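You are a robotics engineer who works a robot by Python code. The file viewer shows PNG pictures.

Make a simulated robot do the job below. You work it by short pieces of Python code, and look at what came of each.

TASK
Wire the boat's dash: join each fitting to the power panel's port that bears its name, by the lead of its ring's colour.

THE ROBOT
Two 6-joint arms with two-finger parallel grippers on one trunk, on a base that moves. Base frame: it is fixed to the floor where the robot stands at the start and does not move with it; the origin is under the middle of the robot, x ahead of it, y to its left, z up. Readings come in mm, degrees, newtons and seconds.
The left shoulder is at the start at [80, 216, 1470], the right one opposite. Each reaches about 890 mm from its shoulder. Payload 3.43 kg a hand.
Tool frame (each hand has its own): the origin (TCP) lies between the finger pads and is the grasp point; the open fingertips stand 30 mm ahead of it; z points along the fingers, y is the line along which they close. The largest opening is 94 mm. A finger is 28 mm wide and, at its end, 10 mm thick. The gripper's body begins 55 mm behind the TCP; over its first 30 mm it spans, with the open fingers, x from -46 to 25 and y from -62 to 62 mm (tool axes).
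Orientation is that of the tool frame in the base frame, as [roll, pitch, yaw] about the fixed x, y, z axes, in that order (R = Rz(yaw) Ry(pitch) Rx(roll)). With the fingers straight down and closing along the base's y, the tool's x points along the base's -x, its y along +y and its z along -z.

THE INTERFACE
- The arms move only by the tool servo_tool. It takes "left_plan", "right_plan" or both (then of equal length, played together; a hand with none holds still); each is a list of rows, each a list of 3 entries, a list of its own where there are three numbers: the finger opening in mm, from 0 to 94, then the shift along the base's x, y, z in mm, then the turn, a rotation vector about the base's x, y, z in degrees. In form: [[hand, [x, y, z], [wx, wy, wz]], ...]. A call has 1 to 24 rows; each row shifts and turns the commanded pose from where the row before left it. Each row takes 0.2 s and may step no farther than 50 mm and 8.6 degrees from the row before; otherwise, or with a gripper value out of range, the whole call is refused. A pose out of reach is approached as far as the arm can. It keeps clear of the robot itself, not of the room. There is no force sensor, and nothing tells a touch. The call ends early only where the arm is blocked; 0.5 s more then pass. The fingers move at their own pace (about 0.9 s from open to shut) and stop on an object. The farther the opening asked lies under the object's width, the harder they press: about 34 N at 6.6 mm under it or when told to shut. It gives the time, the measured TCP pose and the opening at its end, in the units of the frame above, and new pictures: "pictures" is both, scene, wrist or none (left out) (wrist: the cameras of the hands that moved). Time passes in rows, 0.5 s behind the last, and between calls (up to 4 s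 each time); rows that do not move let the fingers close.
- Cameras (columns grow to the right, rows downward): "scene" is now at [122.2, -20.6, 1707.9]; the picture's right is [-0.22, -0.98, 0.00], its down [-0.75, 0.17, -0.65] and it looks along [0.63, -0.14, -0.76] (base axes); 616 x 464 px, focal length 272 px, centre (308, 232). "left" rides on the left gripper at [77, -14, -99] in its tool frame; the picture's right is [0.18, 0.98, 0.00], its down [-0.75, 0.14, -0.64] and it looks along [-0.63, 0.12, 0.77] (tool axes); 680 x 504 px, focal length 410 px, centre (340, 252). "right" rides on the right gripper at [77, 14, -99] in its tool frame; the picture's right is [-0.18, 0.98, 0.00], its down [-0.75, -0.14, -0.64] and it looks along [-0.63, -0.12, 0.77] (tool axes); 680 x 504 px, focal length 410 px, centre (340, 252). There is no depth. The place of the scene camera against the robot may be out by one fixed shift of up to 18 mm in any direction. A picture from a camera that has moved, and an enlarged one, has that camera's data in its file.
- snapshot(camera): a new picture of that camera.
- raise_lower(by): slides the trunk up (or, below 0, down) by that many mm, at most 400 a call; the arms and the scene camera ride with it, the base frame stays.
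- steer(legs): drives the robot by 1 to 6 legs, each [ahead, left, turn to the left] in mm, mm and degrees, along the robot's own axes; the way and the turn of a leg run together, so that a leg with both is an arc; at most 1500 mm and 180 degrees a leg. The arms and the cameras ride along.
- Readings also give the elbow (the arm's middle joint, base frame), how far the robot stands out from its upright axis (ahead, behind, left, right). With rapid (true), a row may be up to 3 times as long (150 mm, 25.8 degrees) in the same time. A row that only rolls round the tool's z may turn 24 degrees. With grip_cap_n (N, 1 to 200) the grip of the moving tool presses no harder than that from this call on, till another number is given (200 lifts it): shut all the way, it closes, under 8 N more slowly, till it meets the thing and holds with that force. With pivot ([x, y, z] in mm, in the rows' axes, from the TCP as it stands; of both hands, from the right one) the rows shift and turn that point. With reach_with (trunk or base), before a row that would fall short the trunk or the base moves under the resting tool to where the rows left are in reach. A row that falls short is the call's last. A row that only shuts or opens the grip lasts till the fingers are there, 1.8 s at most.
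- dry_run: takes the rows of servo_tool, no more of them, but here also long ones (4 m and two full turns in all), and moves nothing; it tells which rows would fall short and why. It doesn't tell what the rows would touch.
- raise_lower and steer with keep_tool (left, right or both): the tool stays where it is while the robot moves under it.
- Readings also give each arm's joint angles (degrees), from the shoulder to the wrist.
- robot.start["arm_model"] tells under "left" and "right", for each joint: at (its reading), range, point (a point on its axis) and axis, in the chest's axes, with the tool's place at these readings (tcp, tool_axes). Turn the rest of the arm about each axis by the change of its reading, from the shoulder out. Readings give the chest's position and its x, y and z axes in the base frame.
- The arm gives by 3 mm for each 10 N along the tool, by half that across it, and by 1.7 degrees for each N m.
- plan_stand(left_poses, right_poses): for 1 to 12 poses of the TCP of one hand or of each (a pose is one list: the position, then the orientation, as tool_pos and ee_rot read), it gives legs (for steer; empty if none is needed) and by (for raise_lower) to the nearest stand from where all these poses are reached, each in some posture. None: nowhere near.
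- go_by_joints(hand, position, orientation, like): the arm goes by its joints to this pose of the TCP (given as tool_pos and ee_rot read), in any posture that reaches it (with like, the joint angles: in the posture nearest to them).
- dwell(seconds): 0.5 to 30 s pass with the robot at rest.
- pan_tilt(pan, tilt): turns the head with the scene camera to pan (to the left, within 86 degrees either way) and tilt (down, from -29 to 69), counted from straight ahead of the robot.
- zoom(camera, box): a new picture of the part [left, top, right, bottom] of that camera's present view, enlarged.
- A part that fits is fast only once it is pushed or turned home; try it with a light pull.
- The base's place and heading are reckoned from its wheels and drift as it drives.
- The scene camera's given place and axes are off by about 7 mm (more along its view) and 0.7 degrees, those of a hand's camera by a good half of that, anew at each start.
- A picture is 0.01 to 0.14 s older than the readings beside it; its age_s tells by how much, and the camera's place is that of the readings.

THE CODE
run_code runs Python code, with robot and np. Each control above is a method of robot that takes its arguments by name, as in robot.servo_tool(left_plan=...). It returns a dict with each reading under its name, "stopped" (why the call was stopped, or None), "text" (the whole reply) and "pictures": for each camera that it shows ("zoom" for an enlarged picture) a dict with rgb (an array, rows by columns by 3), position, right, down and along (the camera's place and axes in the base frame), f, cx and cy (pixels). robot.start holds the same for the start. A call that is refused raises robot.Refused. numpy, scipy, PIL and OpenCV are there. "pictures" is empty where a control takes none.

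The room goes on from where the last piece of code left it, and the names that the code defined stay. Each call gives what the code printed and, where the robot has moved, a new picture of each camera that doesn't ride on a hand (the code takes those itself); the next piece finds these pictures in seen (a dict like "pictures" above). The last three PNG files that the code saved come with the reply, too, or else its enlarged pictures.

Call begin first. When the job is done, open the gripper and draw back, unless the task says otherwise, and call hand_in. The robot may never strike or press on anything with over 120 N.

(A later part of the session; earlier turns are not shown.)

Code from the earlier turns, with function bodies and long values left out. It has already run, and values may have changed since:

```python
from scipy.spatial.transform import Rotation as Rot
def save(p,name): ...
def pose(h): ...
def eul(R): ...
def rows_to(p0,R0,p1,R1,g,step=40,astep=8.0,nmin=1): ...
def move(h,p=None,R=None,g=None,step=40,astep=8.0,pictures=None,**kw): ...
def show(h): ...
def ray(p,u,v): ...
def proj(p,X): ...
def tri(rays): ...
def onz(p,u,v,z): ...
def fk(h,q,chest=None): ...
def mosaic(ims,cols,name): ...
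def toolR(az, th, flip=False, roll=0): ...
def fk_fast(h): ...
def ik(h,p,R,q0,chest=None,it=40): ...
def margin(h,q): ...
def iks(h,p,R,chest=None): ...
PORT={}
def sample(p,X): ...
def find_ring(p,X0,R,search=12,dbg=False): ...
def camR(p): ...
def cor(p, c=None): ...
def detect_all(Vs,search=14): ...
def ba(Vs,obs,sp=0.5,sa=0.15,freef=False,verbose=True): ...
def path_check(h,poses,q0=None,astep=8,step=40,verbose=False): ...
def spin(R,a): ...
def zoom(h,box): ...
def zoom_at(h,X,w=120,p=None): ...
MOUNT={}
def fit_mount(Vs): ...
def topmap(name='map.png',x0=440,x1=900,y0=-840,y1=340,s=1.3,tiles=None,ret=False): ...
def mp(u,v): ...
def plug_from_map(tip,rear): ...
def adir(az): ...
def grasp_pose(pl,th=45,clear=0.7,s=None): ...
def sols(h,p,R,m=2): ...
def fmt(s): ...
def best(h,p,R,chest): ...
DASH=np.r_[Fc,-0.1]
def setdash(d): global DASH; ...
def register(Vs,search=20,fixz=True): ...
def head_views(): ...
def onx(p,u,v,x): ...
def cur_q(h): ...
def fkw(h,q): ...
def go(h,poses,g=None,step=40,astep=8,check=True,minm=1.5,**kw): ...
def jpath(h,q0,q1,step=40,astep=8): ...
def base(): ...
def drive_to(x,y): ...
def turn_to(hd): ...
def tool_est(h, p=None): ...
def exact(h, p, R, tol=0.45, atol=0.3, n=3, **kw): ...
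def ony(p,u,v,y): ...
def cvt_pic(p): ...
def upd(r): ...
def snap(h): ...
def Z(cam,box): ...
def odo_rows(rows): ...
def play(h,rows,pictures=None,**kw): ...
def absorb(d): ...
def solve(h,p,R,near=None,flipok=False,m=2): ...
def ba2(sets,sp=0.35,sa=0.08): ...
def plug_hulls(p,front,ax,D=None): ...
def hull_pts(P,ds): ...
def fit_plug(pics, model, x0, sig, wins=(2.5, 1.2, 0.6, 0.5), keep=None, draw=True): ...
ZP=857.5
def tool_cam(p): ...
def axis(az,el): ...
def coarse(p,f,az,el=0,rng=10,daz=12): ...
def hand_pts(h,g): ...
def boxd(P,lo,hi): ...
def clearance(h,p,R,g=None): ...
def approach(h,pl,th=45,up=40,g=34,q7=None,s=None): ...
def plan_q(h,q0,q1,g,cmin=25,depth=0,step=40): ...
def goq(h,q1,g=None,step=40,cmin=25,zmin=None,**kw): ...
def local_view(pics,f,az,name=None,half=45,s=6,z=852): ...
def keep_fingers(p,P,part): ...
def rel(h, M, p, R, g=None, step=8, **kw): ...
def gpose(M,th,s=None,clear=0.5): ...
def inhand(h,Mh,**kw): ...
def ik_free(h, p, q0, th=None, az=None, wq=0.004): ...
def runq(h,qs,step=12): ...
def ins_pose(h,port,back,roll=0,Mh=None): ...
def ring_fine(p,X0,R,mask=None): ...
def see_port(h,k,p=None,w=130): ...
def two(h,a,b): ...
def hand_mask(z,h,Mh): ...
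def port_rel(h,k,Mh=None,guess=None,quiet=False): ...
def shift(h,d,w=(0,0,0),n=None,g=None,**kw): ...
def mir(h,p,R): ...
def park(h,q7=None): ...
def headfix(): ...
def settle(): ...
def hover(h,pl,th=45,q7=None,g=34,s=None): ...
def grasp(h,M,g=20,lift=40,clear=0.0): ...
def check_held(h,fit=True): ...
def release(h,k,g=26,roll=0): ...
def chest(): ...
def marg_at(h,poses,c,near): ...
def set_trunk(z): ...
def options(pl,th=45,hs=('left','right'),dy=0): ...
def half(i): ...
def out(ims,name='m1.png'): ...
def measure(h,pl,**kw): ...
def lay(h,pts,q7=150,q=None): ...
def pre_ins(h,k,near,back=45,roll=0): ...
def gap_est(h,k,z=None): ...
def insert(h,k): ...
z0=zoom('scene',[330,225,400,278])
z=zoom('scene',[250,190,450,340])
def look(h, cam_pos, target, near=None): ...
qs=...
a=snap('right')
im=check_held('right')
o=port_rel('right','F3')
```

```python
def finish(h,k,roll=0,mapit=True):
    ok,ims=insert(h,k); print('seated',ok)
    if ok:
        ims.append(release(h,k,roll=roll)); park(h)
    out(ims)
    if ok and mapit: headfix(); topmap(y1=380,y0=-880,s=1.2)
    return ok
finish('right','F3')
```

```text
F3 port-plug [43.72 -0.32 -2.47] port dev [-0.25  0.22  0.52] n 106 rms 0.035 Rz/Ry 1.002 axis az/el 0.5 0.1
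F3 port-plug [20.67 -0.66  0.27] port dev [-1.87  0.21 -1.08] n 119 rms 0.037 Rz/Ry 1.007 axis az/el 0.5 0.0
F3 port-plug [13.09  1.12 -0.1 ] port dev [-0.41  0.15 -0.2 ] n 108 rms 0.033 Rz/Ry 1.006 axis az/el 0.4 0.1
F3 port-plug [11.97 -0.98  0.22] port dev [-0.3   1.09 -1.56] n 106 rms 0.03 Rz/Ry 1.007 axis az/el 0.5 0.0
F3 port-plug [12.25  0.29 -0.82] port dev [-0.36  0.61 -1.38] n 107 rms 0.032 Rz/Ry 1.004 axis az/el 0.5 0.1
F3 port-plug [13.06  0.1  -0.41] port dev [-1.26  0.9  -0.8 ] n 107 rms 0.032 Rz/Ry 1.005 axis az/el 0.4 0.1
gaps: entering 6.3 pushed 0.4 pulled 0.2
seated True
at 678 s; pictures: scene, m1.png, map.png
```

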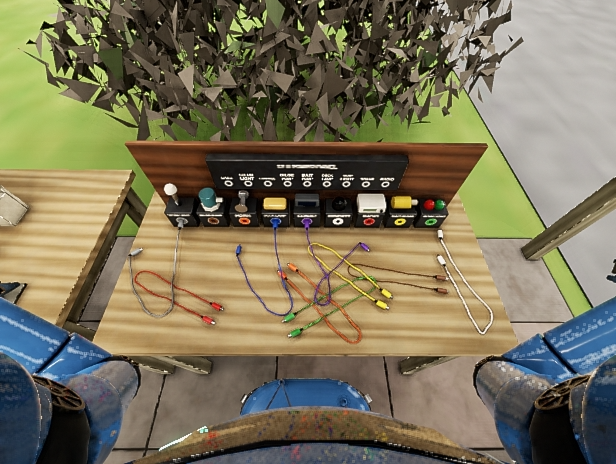

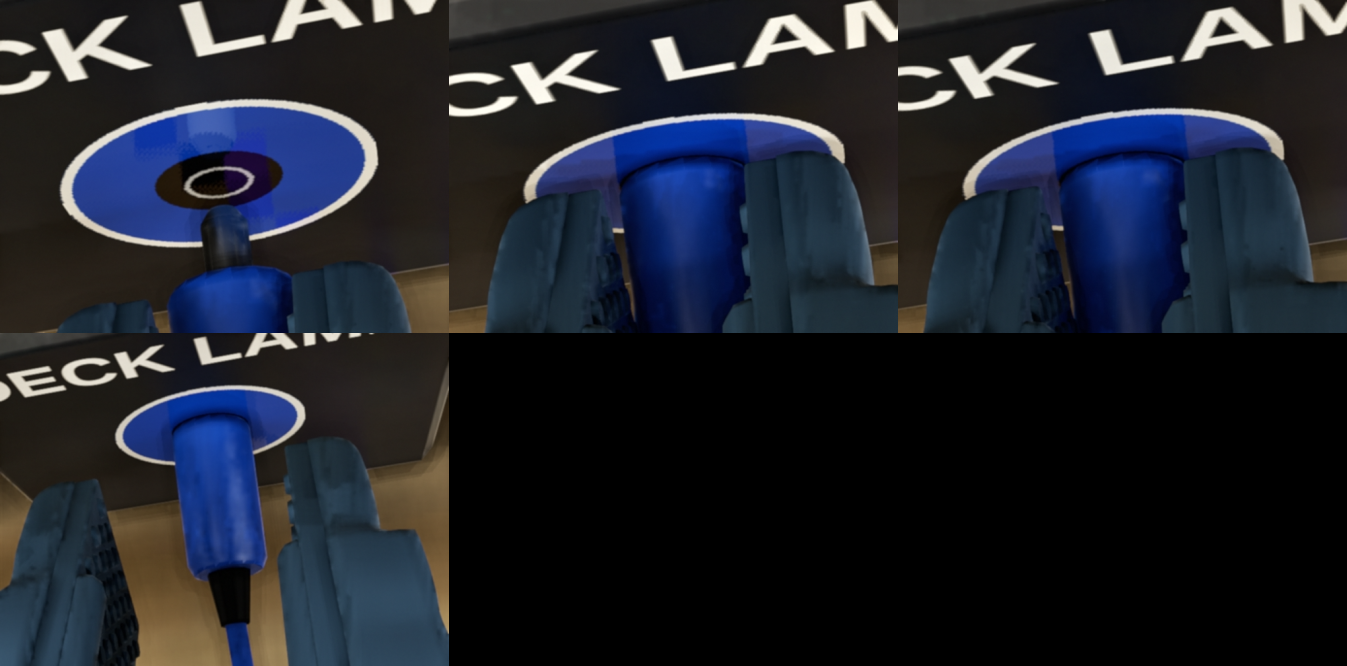

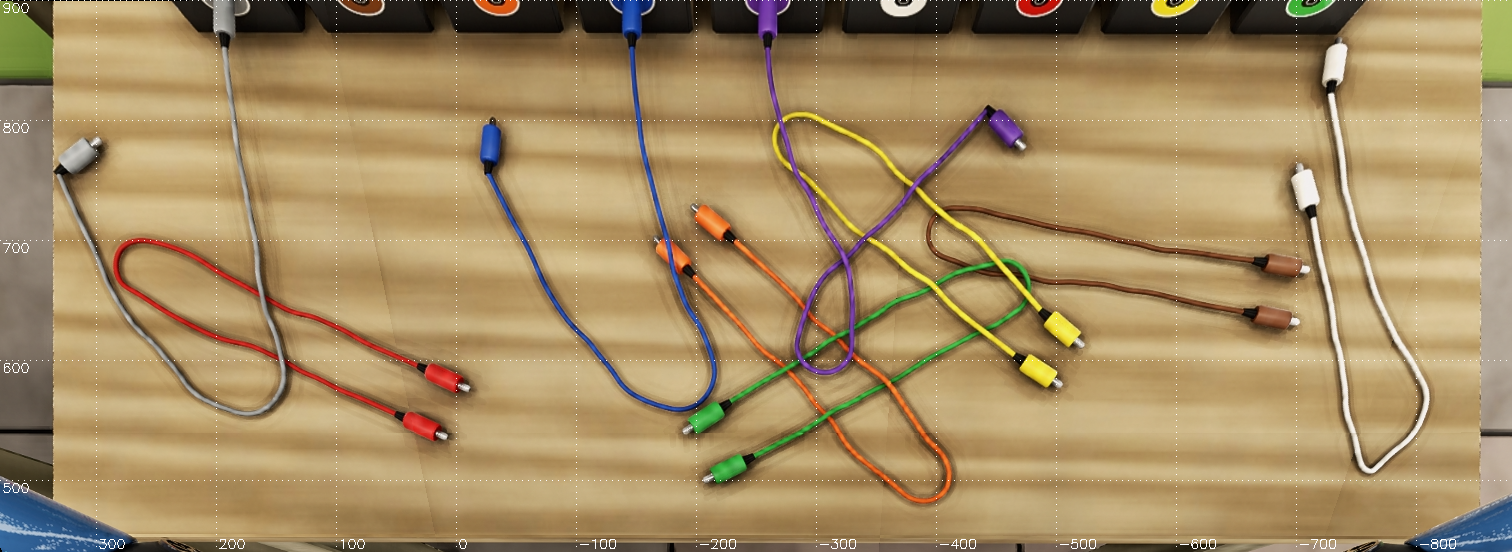

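```python
Y0=plug_from_map((1083,346),(1042,313)); Y1=plug_from_map((1061,385),(1014,355))
for pl in (Y0,Y1):
    print(pl)
    for dy in (0,-130,130): print(dy,options(pl,43,dy=dy))
def port_options(k,th=45,roll=0,dy=0,hs=('left','right')):
    p0,R0=grasp_pose(dict(front=np.array([0,0,ZP]),az=0),th); Rr=Rot.from_euler('x',roll,degrees=True).as_matrix(); off=Rr@(p0-[0,0,ZP]); R=Rr@R0; o={}
    for h in hs:
        for z in (1330,1360,1390,1420,1450,1480):
            m,q=marg_at(h,[(PORT[k]+off-[45,0,0],R),(PORT[k]+off+[8,0,0],R)],[chest()[0],chest()[1]+dy,z],0)
            if m>0: o[(h,z)]=(round(m),int(q[6]))
    return o
for dy in (0,-130): print('F7',dy,port_options('F7',dy=dy))
```

```text
{'front': array([ 616.48, -516.52,  857.5 ]), 'az': np.float64(-128.82982490497042)}
0 {('left', 1330): (15, 90), ('left', 1360): (19, 86), ('left', 1390): (19, 81), ('left', 1420): (10, 75), ('right', 1480): (-3, -39)}
-130 {('left', 1330): (2, 87), ('left', 1360): (5, 83), ('left', 1390): (9, 79), ('left', 1420): (13, 75), ('left', 1450): (17, 71), ('left', 1480): (19, 66)}
130 {('right', 1420): (-3, -62), ('right', 1450): (1, -58), ('right', 1480): (5, -54)}
{'front': array([ 584.  , -496.59,  857.5 ]), 'az': np.float64(-122.55000349219335)}
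0 {('left', 1330): (15, 100), ('left', 1360): (19, 97), ('left', 1390): (22, 93), ('left', 1420): (26, 88), ('left', 1450): (24, 84), ('left', 1480): (15, 77)}
-130 {('left', 1330): (2, 94), ('left', 1360): (6, 90), ('left', 1390): (9, 86), ('left', 1420): (13, 83), ('left', 1450): (17, 79), ('left', 1480): (21, 74)}
130 {('left', 1330): (20, 98), ('left', 1360): (13, 93), ('right', 1420): (-4, -66), ('right', 1450): (0, -62), ('right', 1480): (5, -58)}
F7 0 {('right', 1330): (7, 163), ('right', 1360): (8, 162), ('right', 1390): (9, 161), ('right', 1420): (10, 159), ('right', 1450): (12, 158), ('right', 1480): (14, 155)}
F7 -130 {('left', 1330): (26, -128), ('left', 1360): (21, -125), ('left', 1390): (14, -121)}
at 678 s; pictures: none, as the robot has not moved
```

```python
DASH0=np.array(DASH)
def shift_base(y,x=207):
    drive_to(x,y); upd(robot.dwell(seconds=0.5)); HV=head_views(); d=register(HV,12); absorb(d); print('base',base())
shift_base(-390); set_trunk(1400)
M,ims=hover('left',Y1,th=45,q7=85); out(ims)
```

```text
base [ 209.44 -395.9     0.04] None
register 21 [-0.07 -3.8   0.01 -0.06] rms 0.08473706096828465
base [ 208.67 -390.03    0.12]
q [-24.  12.   0.  80.  45. -98.  85.] m 17 dash clearance 153
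plug [ 581.56 -496.16  859.6  -122.93   -0.17] n 143 inl 0.96 med 0.001 | in tool [-22.62   2.03  67.76] th 45.3 side 0.4
at 689 s; pictures: scene, m1.png
```

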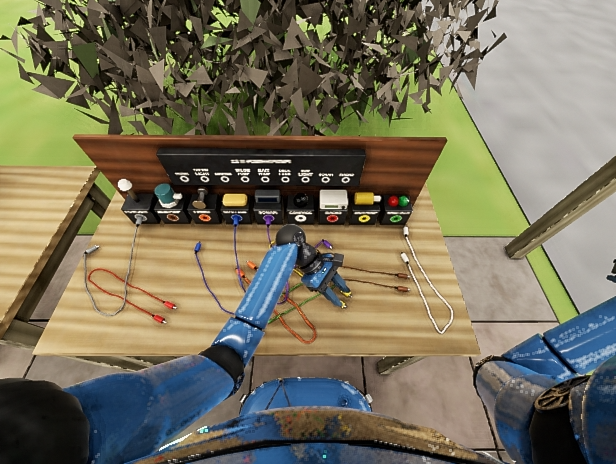

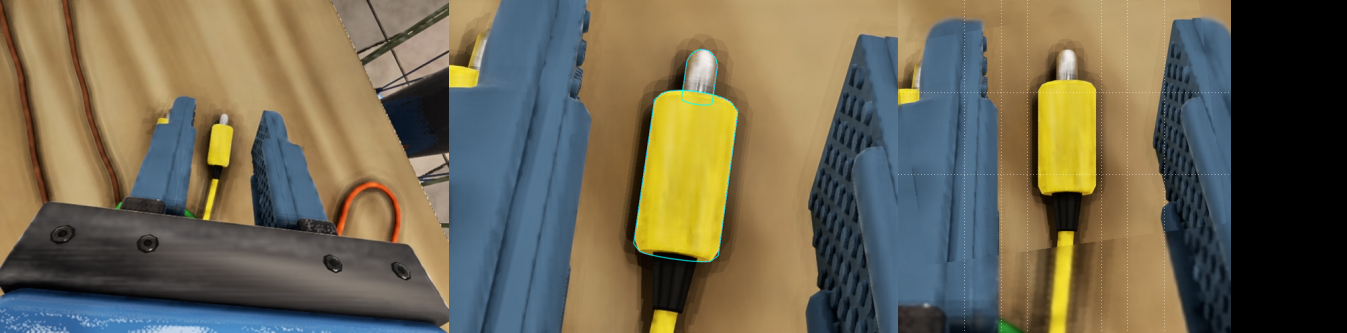

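```python
ims=grasp('left',M,g=22)
qs=lay('left',[([580,-600,990],48,-115,90),([590,-690,1090],55,-100,100)],q7=100)
runq('left',qs,step=12); z=zoom('scene',[190,210,430,390]); 
qs=lay('left',[([630,-660,1300],75,-70,60),([720,-600,1520],92,-45,0)],q7=100)
runq('left',qs,step=15); upd(robot.dwell(seconds=1)); z2_=zoom('scene',[190,200,430,380]); out(ims+[z['rgb'],z2_['rgb']])
```

```text
plug [ 581.75 -496.2   859.4  -122.84    0.09] n 128 inl 0.91 med 0.015 | in tool [-2.45 -0.11 51.45] th 45.0 side 0.3
plug [ 580.66 -496.79  858.35 -122.95   -0.09] n 143 inl 0.95 med 0.013 | in tool [ 6.94  0.5  40.74] th 44.9 side -0.1
plug [ 582.03 -496.82  858.71 -123.37   -0.46] n 87 inl 0.89 med 0.037 | in tool [ 6.86 -0.39 39.72] th 45.2 side 0.3
gap 13.4 13.4 held [ 6.9  -0.39 40.23] fwd/up [ 33.33 -23.57]
q [-39.  17.   0.  90.  46. -92.  90.] P [ 580. -600.  990.] tilt 48 az -115
q [-47.  25.   0.  94.  42. -81. 100.] P [ 590. -690. 1090.] tilt 55 az -100
q [-48.  29.   0. 119.  22. -76.  60.] P [ 630. -660. 1300.] tilt 75 az -70
q [-45.  52.   0. 118.   1. -78.   0.] P [ 720. -600. 1520.] tilt 92 az -45
at 709 s; pictures: scene, m1.png
```

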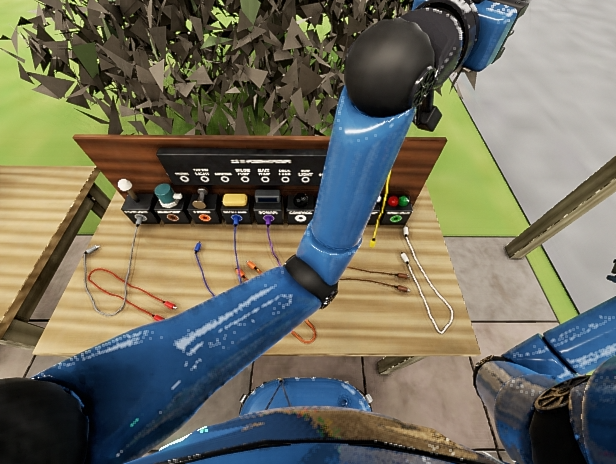

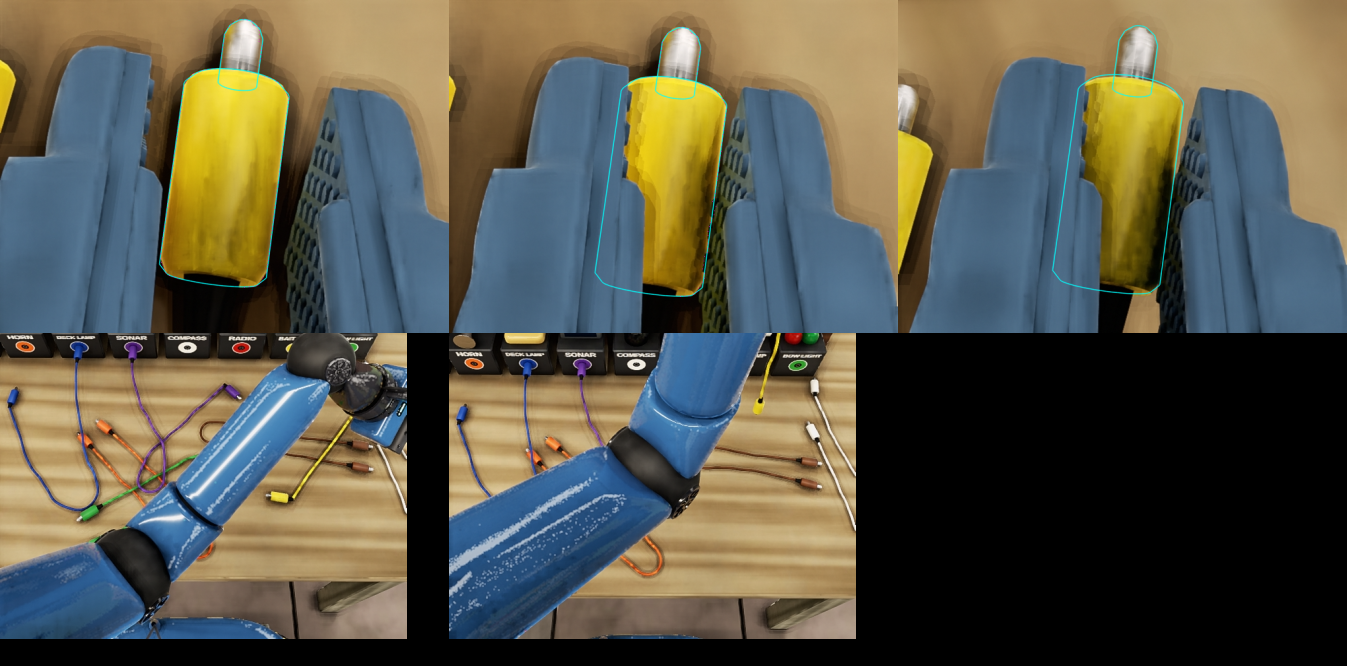

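```python
a=snap('left'); upd(robot.pan_tilt(pan=-25,tilt=25)); g=cor(snap('scene')); z=zoom_at('scene',pose('left')[0],260,g)
mosaic([a['rgb'],z['rgb']],2,'m1.png')
```

```text
at 713 s; pictures: scene, m1.png
```

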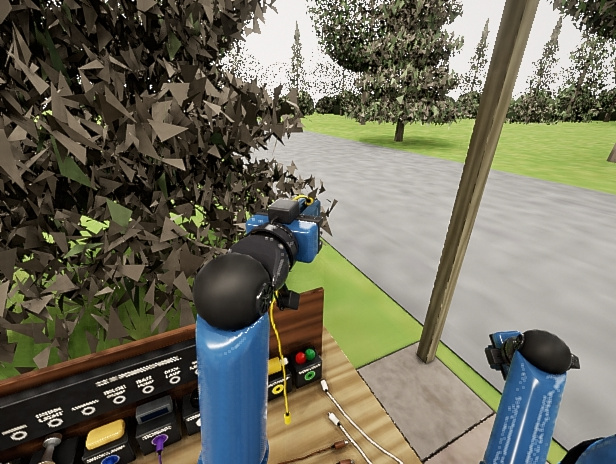

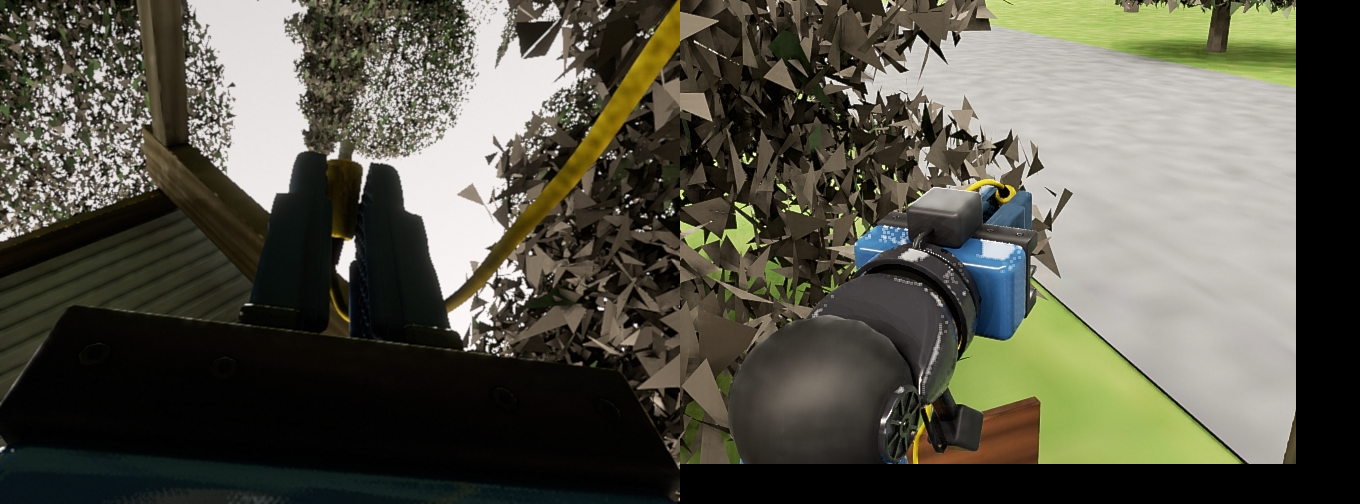

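```python
upd(robot.pan_tilt(pan=0,tilt=56))
q=cur_q('left'); q[6]=150; runq('left',[q])
qs=lay('left',[([800,-560,1515],92)],q7=160); runq('left',qs,step=15); upd(robot.dwell(seconds=3)); a=snap('left')
qs=lay('left',[([797,-560,1485],90),([690,-560,1375],80),([610,-565,1280],68),([600,-580,1180],50),([640,-590,1090],25)],q7=160); runq('left',qs); b=snap('left')
z=zoom('scene',[250,200,490,380]); show('left')
mosaic([a['rgb'],b['rgb'],z['rgb']],2,'m1.png')
```

```text
q [-37.  53.   0. 111.  -0. -72. 160.] P [ 800. -560. 1515.] tilt 92 az -37
q [-37.  50.   0. 112.  -0. -72. 160.] P [ 797. -560. 1485.] tilt 90 az -37
q [-44.  33.   0. 130.  -0. -83. 160.] P [ 690. -560. 1375.] tilt 80 az -44
q [-51.  21.   0. 137.   0. -90. 160.] P [ 610. -565. 1280.] tilt 68 az -51
q [-53.  18.   0. 128.   0. -96. 160.] P [ 600. -580. 1180.] tilt 50 az -53
q [ -50.   27.    0.  105.    0. -106.  160.] P [ 640. -590. 1090.] tilt 25 az -50
left [640.11, -588.53, 1090.83] [-171.2, -23.5, -71.702] gap 13.4 J [-49.7, 26.4, 0.0, 105.2, 0.4, -106.5, 159.9] t 737.2
at 737 s; pictures: scene, m1.png
```

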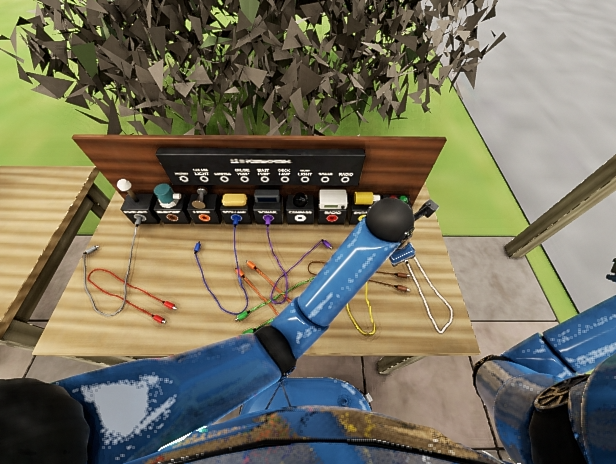

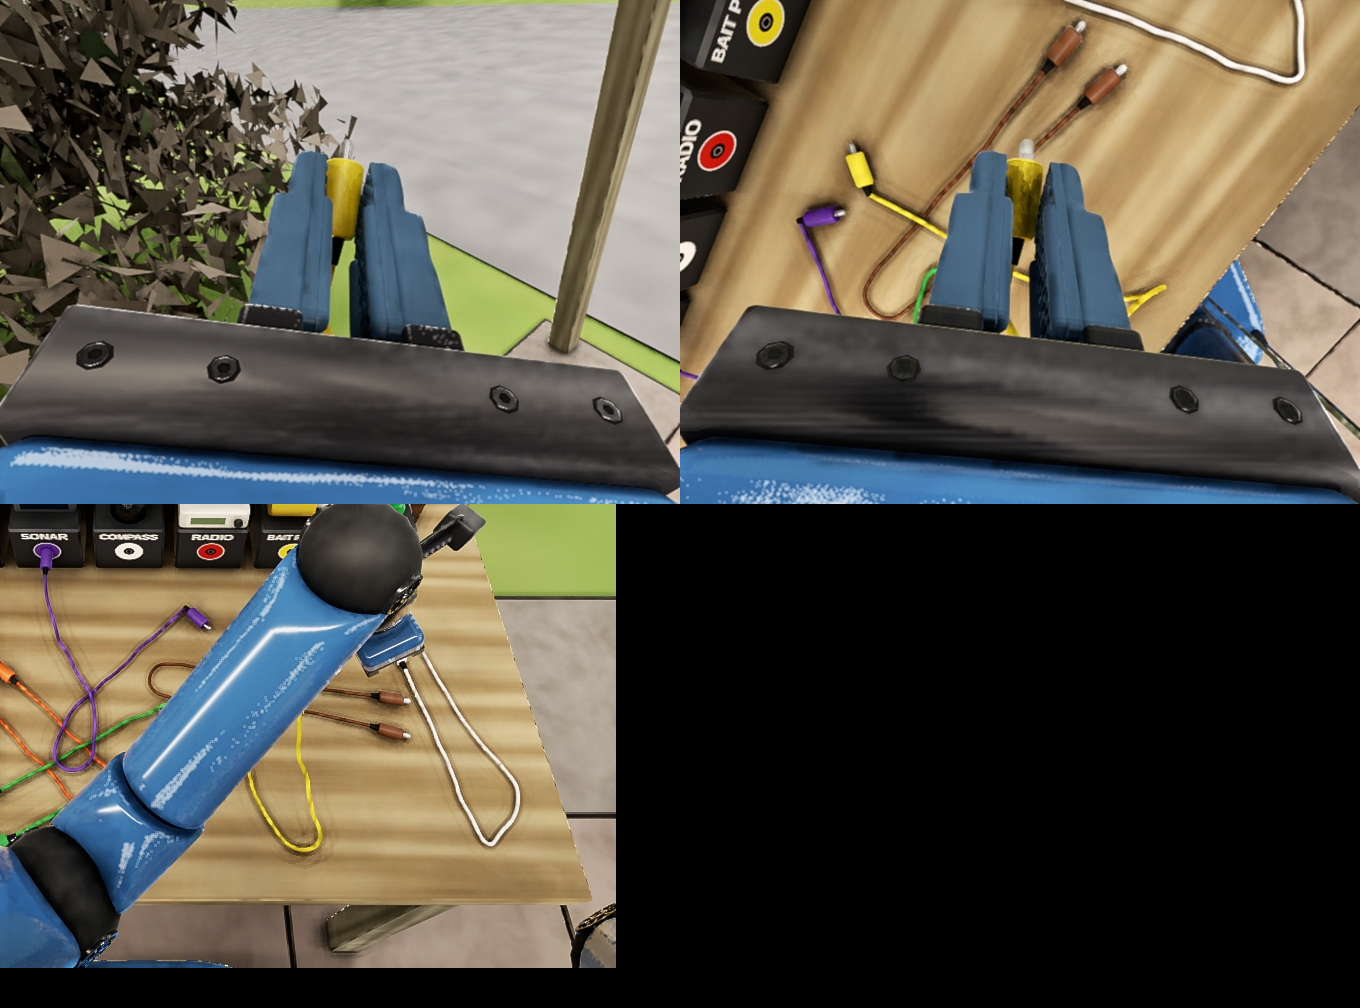

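```python
qs=lay('left',[([595,-590,1030],8)],q7=160); runq('left',qs)
q=cur_q('left'); q[6]=0; runq('left',[q]); a=snap('left')
q[6]=-125; runq('left',[q]); b=snap('left'); z=zoom('scene',[290,220,450,360])
mosaic([a['rgb'],b['rgb'],z['rgb']],2,'m1.png')
```

```text
q [ -54.   25.    0.   98.   -0. -110.  160.] P [ 595. -590. 1029.] tilt 13 az -54
at 754 s; pictures: scene, m1.png
```

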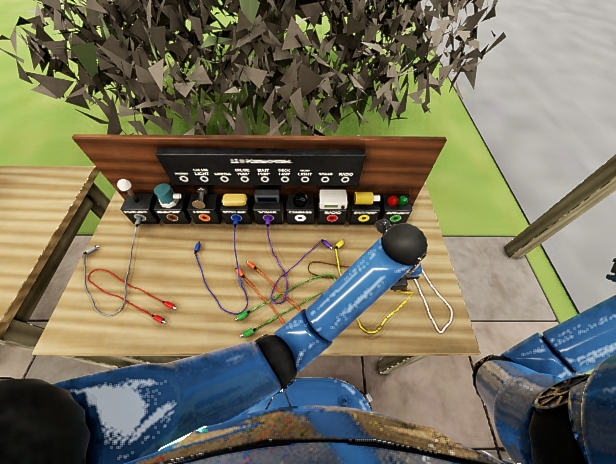

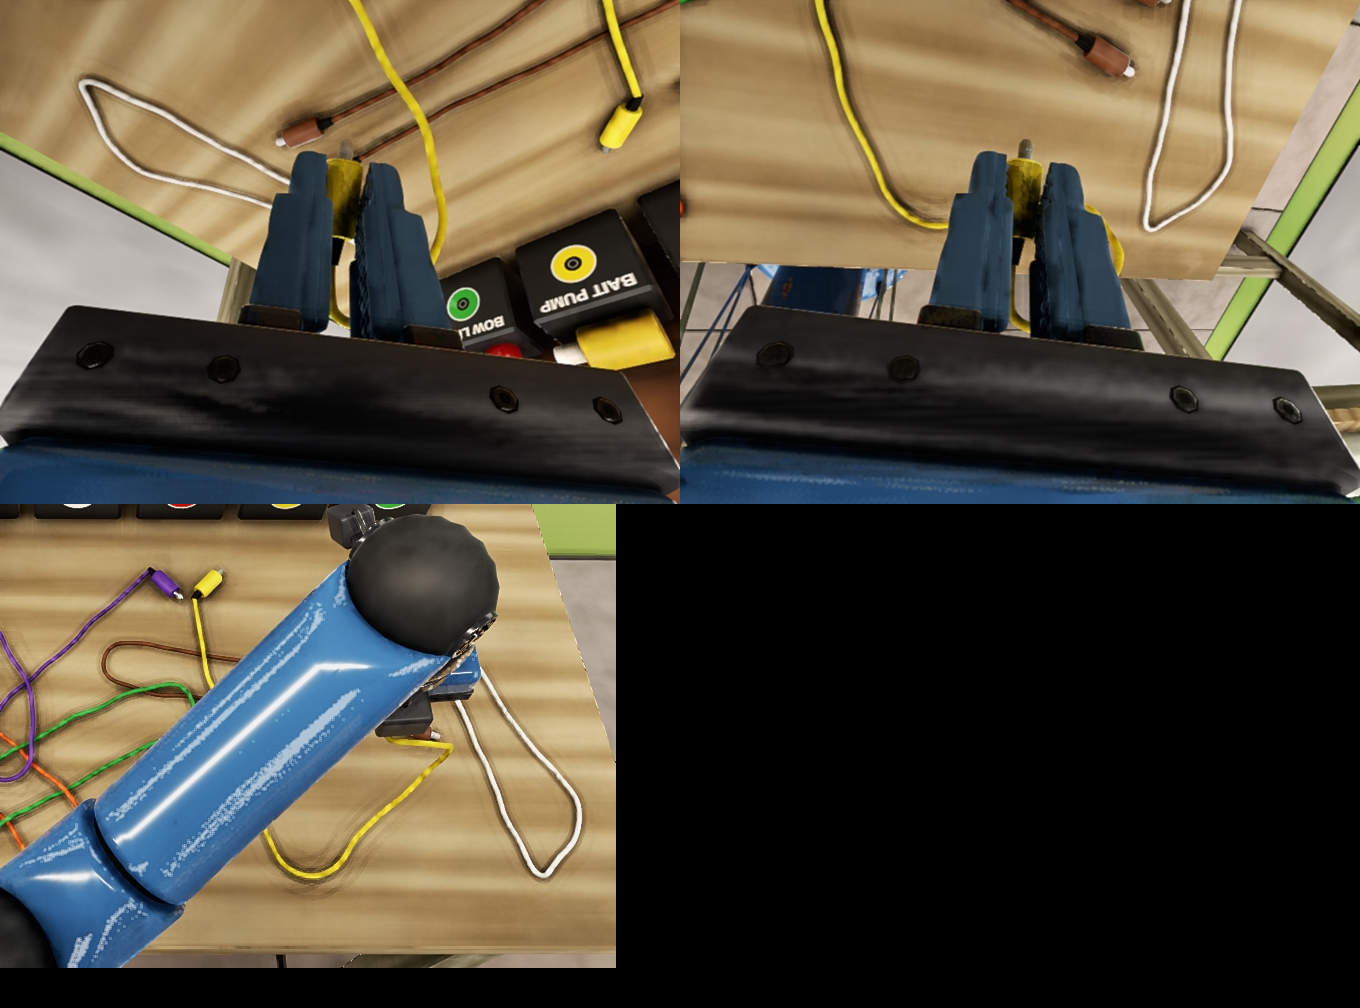

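```python
set_trunk(1400)
qs=lay('left',[([650,-585,1040],30,-20),([730,-583,980],44,0)],q7=-125)
runq('left',qs); r=upd(robot.raise_lower(by=-40,keep_tool='left'))
runq('left',[pre_ins('left','F7',cur_q('left'))])
a=snap('left'); im=check_held('left'); o=port_rel('left','F7'); out([a['rgb'],im,o['z']['rgb']])
```

```text
q [ -55.   22.    0.  100.  -17.  -97. -125.] P [ 650. -585. 1040.] tilt 30 az -20
q [ -54.   26.    0.   78.  -35.  -77. -125.] P [ 730. -583.  980.] tilt 44 az 0
pre [ -49.   33.    0.   62.  -36.  -66. -125.] 47 end [ -45.   41.    0.   46.  -36.  -58. -124.] 44
F7 port-plug [46.18  2.05 -1.05] port dev [2.68 1.45 0.38] n 120 rms 0.042 Rz/Ry 1.003 axis az/el -0.0 0.1
at 761 s; pictures: scene, m1.png
```

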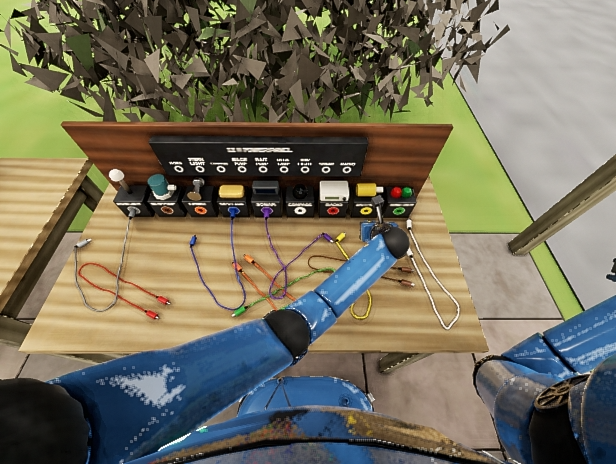

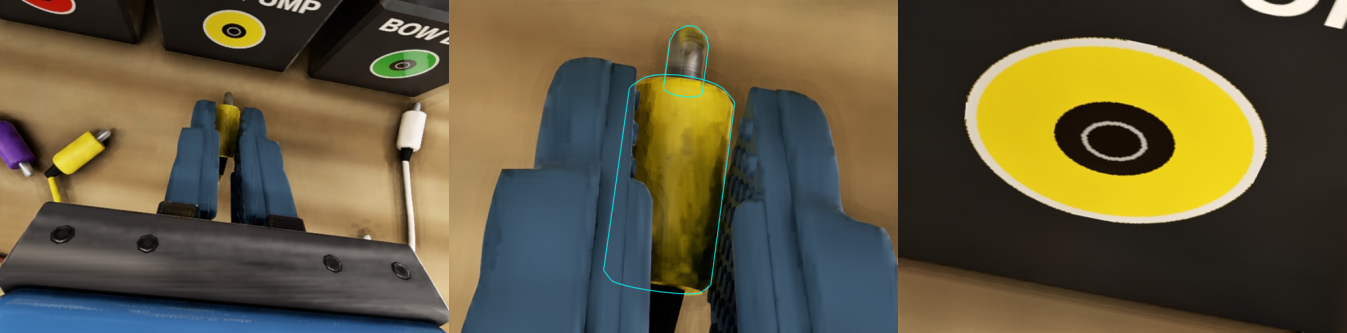

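```python
finish('left','F7')
```

```text
F7 port-plug [46.53  1.87 -1.02] port dev [2.89 1.32 0.3 ] n 120 rms 0.043 Rz/Ry 1.003 axis az/el -0.0 0.1
F7 port-plug [20.31 -0.84  0.27] port dev [1.48 3.26 0.01] n 117 rms 0.037 Rz/Ry 1.008 axis az/el 0.1 -0.0
F7 port-plug [11.83 -0.82 -0.55] port dev [ 2.17  1.9  -1.23] n 107 rms 0.034 Rz/Ry 1.004 axis az/el -0.0 0.1
F7 port-plug [12.38  0.47 -0.06] port dev [1.5  2.2  0.38] n 109 rms 0.033 Rz/Ry 1.008 axis az/el 0.1 -0.0
gaps: entering 6.0 pushed 0.4 pulled -0.1
seated True
at 778 s; pictures: scene, m1.png, map.png
```

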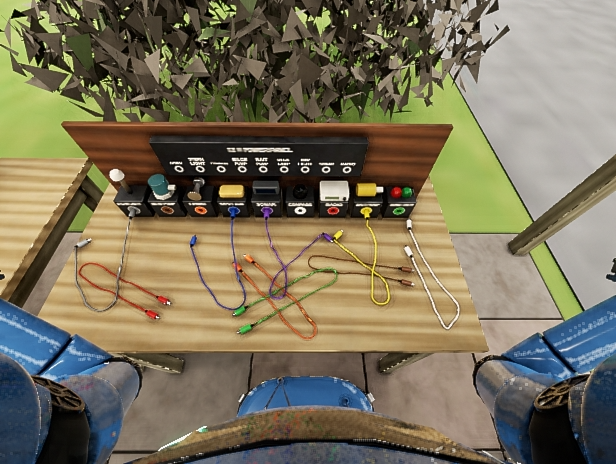

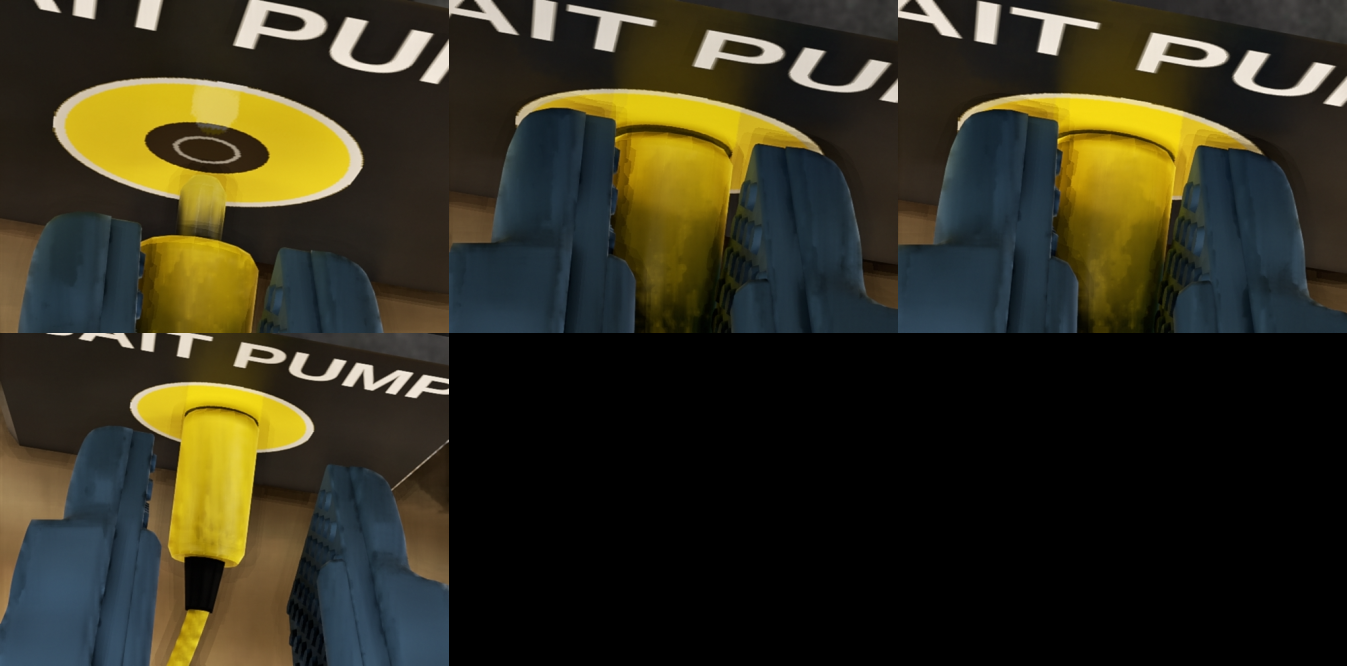

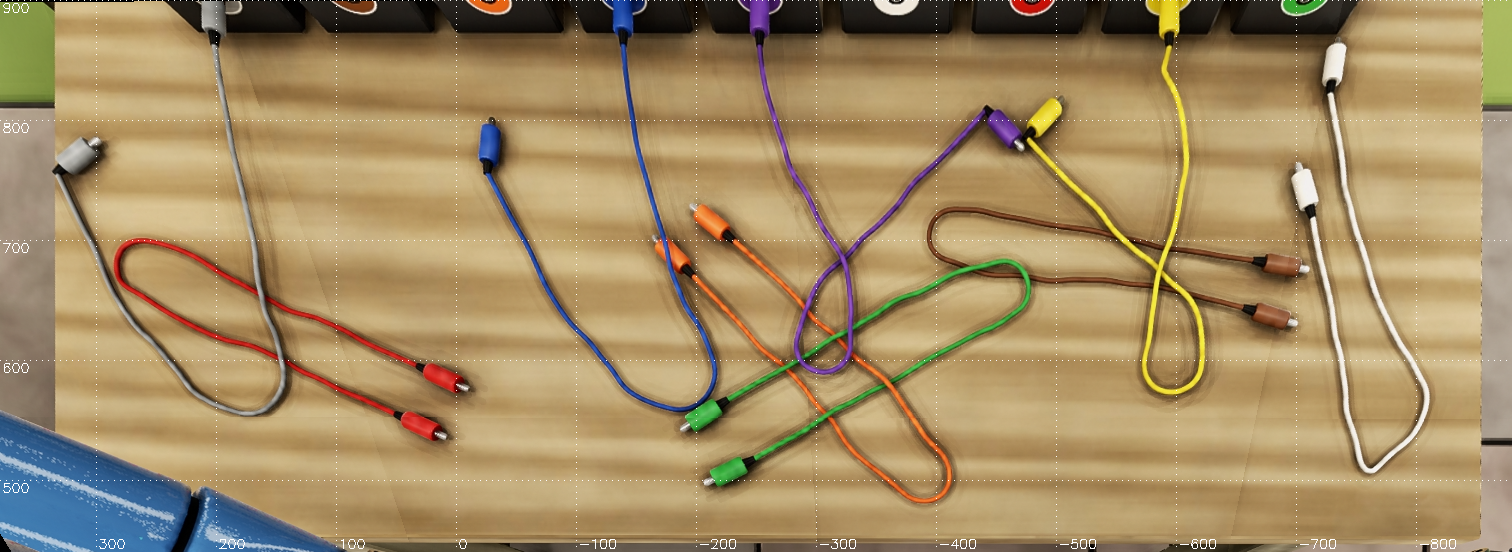

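```python
O0=plug_from_map((691,205),(733,240)); B1=plug_from_map((492,117),(489,174)); print(O0,B1)
shift_base(-260)
print(options(O0)); print(options(B1)); print(port_options('P5'))
set_trunk(1400)
M,ims=hover('left',O0,th=45,q7=-90); out(ims)
```

```text
{'front': array([ 723.71, -202.39,  857.5 ]), 'az': np.float64(50.194428907734846)} {'front': array([792.98, -29.5 , 857.5 ]), 'az': np.float64(-3.0127875041833403)}
base [ 208.85 -253.44    0.23] None
register 20 [-0.28  5.05  0.01  0.12] rms 0.08705479144687389
base [ 208.12 -258.54    0.09]
{('left', 1330): (7, -97), ('left', 1360): (11, -94), ('left', 1390): (14, -90), ('left', 1420): (18, -86), ('left', 1450): (22, -82), ('left', 1480): (26, -77), ('right', 1330): (17, 151), ('right', 1360): (19, 149), ('right', 1390): (21, 146), ('right', 1420): (23, 144), ('right', 1450): (26, 141), ('right', 1480): (29, 137)}
{('left', 1330): (-1, 172), ('left', 1360): (-1, 171), ('left', 1390): (0, 171), ('left', 1420): (0, 170), ('left', 1450): (1, 169), ('left', 1480): (2, 168), ('right', 1330): (28, -115), ('right', 1360): (23, -110), ('right', 1390): (16, -104), ('right', 1420): (0, -91)}
{('left', 1330): (19, -152), ('left', 1360): (20, -151), ('left', 1390): (22, -149), ('left', 1420): (24, -147), ('left', 1450): (26, -145), ('left', 1480): (28, -142), ('right', 1330): (7, -164), ('right', 1360): (8, -163), ('right', 1390): (9, -162), ('right', 1420): (10, -161), ('right', 1450): (11, -159), ('right', 1480): (12, -158)}
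q [-43.  13.   0.  78. -45. -93. -89.] m 22 dash clearance 129
plug [ 722.97 -202.1   857.66   50.59   -0.29] n 143 inl 0.94 med 0.03 | in tool [-21.78  -0.74  68.31] th 45.2 side -0.2
at 788 s; pictures: scene, m1.png
```

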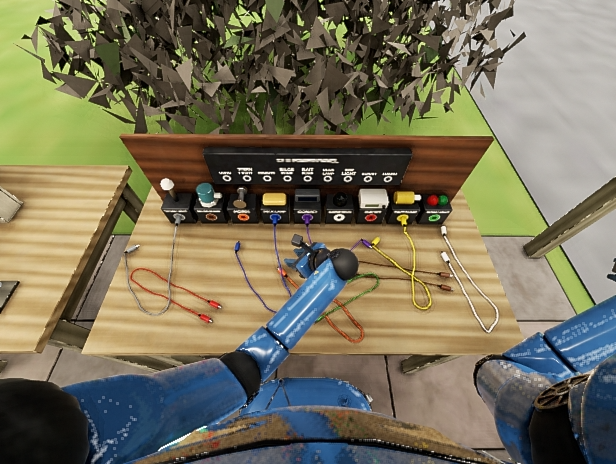

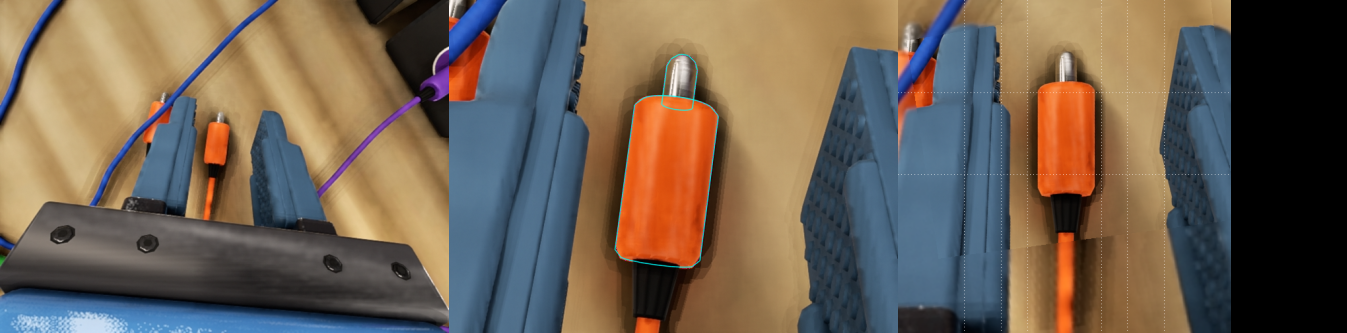

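```python
ims=grasp('left',M,g=22)
qs=lay('left',[([760,-100,970],45,55,-95),([760,30,1010],47,55,-100)],q7=-100)
runq('left',qs,step=12); z=zoom('scene',[200,220,400,370]); 
qs=lay('left',[([750,150,1060],50,55,-115)],q7=-100)
runq('left',qs,step=12); z2_=zoom('scene',[200,220,400,370]); out(ims); mosaic([z['rgb'],z2_['rgb']],2,'m2.png')
```

```text
plug [ 722.25 -202.04  858.51   50.54   -0.5 ] n 141 inl 0.96 med 0.017 | in tool [-3.03  1.31 50.86] th 45.3 side -0.2
plug [ 721.66 -201.78  857.07   50.84    0.19] n 135 inl 0.89 med 0.029 | in tool [ 6.49 -0.47 41.27] th 45.1 side -0.4
plug [ 721.89 -202.69  858.69   49.4    -0.49] n 88 inl 0.98 med 0.032 | in tool [ 7.33 -0.24 39.87] th 45.8 side 1.0
gap 13.7 13.6 held [ 6.91 -0.24 40.57] fwd/up [ 33.57 -23.8 ]
q [-25.  12.   0.  96. -44. -95. -95.] P [ 760. -100.  970.] tilt 45 az 55
q [  -8.    8.    0.  108.  -40.  -90. -100.] P [ 760.   30. 1010.] tilt 47 az 55
q [  10.    9.    0.  115.  -33.  -85. -115.] P [ 750.  150. 1060.] tilt 50 az 55
at 802 s; pictures: scene, m1.png, m2.png
```

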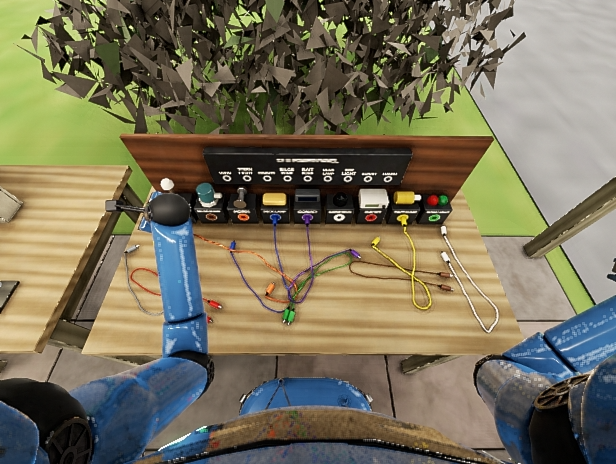

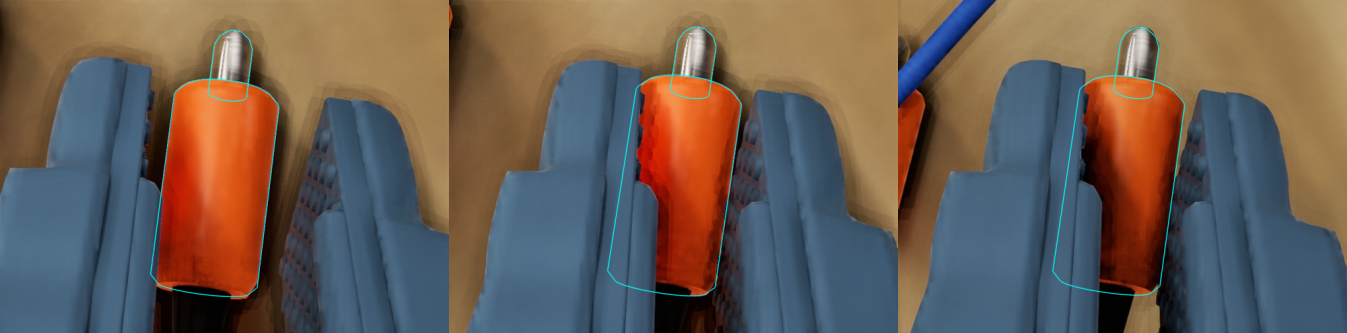

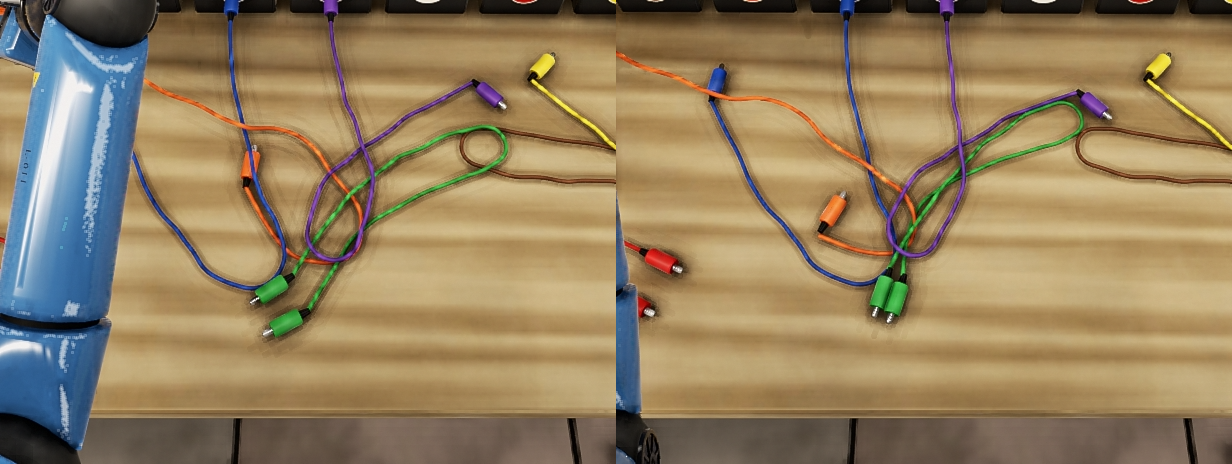

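```python
z=zoom('scene',[250,255,340,330]); 
a=look('right',[680,-380,1080],[620,-210,850]); z3=zoom_at('right',[620,-205,855],240,a)
mosaic([z['rgb'],z3['rgb']],2,'m1.png')
```

```text
at 808 s; pictures: scene, m1.png
```

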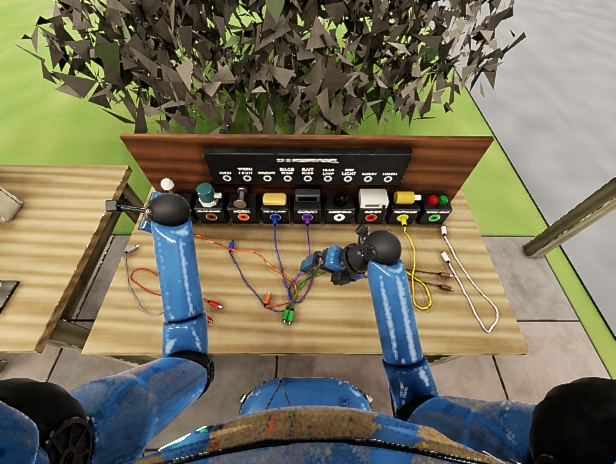

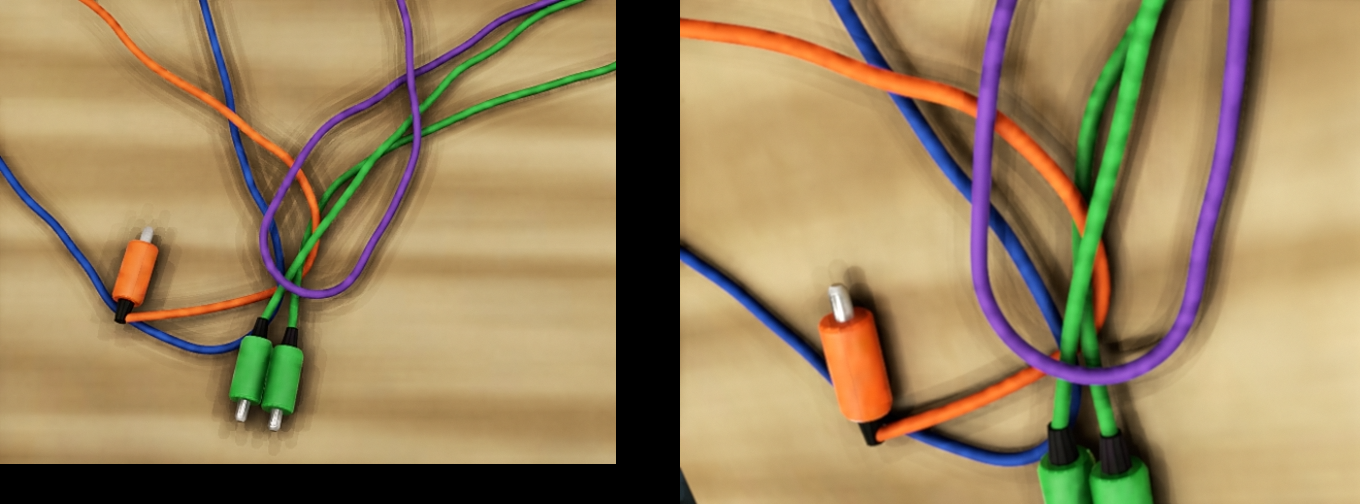

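```python
park('right')
qs=lay('left',[([720,20,1200],62,45,-125),([700,-90,1330],78,25,-135)],q7=-140)
runq('left',qs,step=12); z=zoom('scene',[200,220,400,370])
qs=lay('left',[([700,-60,1450],88,35,-140),([710,60,1530],92,40,-140)],q7=-140)
runq('left',qs,step=12); upd(robot.dwell(seconds=1.5)); z2_=zoom('scene',[200,220,400,370]); mosaic([z['rgb'],z2_['rgb']],2,'m2.png')
```

```text
q [ -12.   11.    0.  136.  -48.  -98. -125.] P [ 720.   20. 1200.] tilt 62 az 45
q [ -33.   22.    0.  142.  -64.  -95. -134.] P [ 702.  -91. 1330.] tilt 78 az 33
q [ -30.   39.    0.  142.  -67.  -93. -140.] P [ 701.  -60. 1450.] tilt 87 az 38
q [  -6.   52.    0.  142.  -47.  -98. -140.] P [ 710.   60. 1530.] tilt 92 az 40
at 829 s; pictures: scene, m2.png
```

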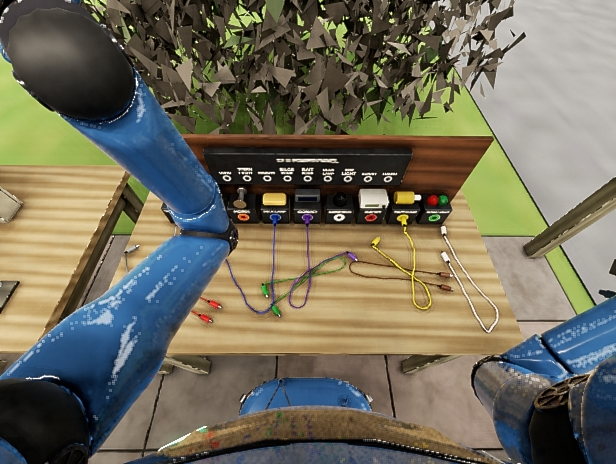

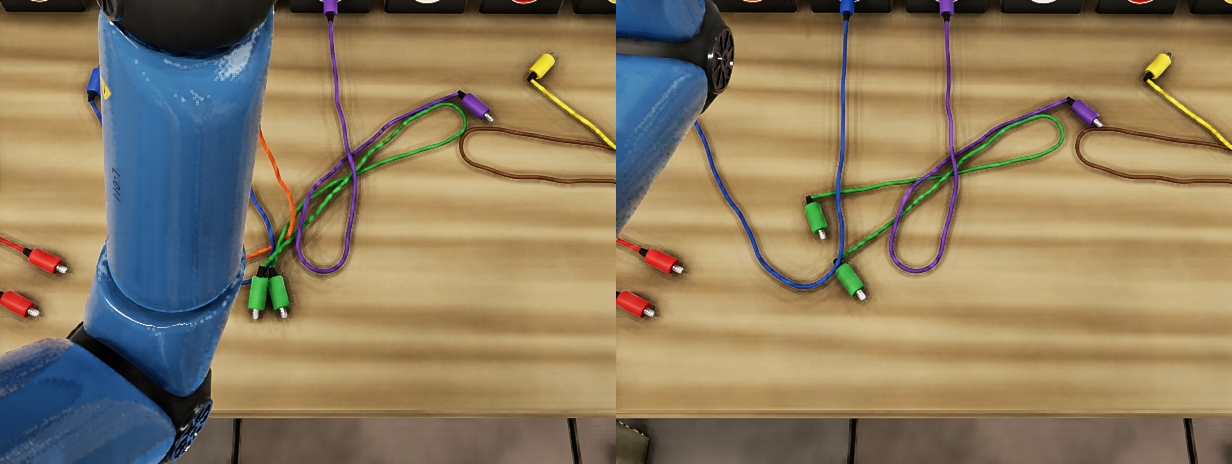

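```python
qs=lay('left',[([690,250,1560],95,60,-140)],q7=-140); runq('left',qs,step=15)
set_trunk(1365)
z=zoom('scene',[190,220,350,340])
M,ims=hover('right',B1,th=45,q7=-110); out(ims+[z['rgb']])
```

```text
q [  21.   55.    0.  131.  -39.  -90. -140.] P [ 690.  250. 1560.] tilt 95 az 60
q [ -54.   37.    0.   46.  -42.  -62. -109.] m 44 dash clearance 80
plug [795.58 -41.09 857.44  -2.45   0.  ] n 31 inl 0.97 med 0.011 | in tool [-19.85   8.15  72.76] th 45.1 side -0.7
at 845 s; pictures: scene, m1.png
```

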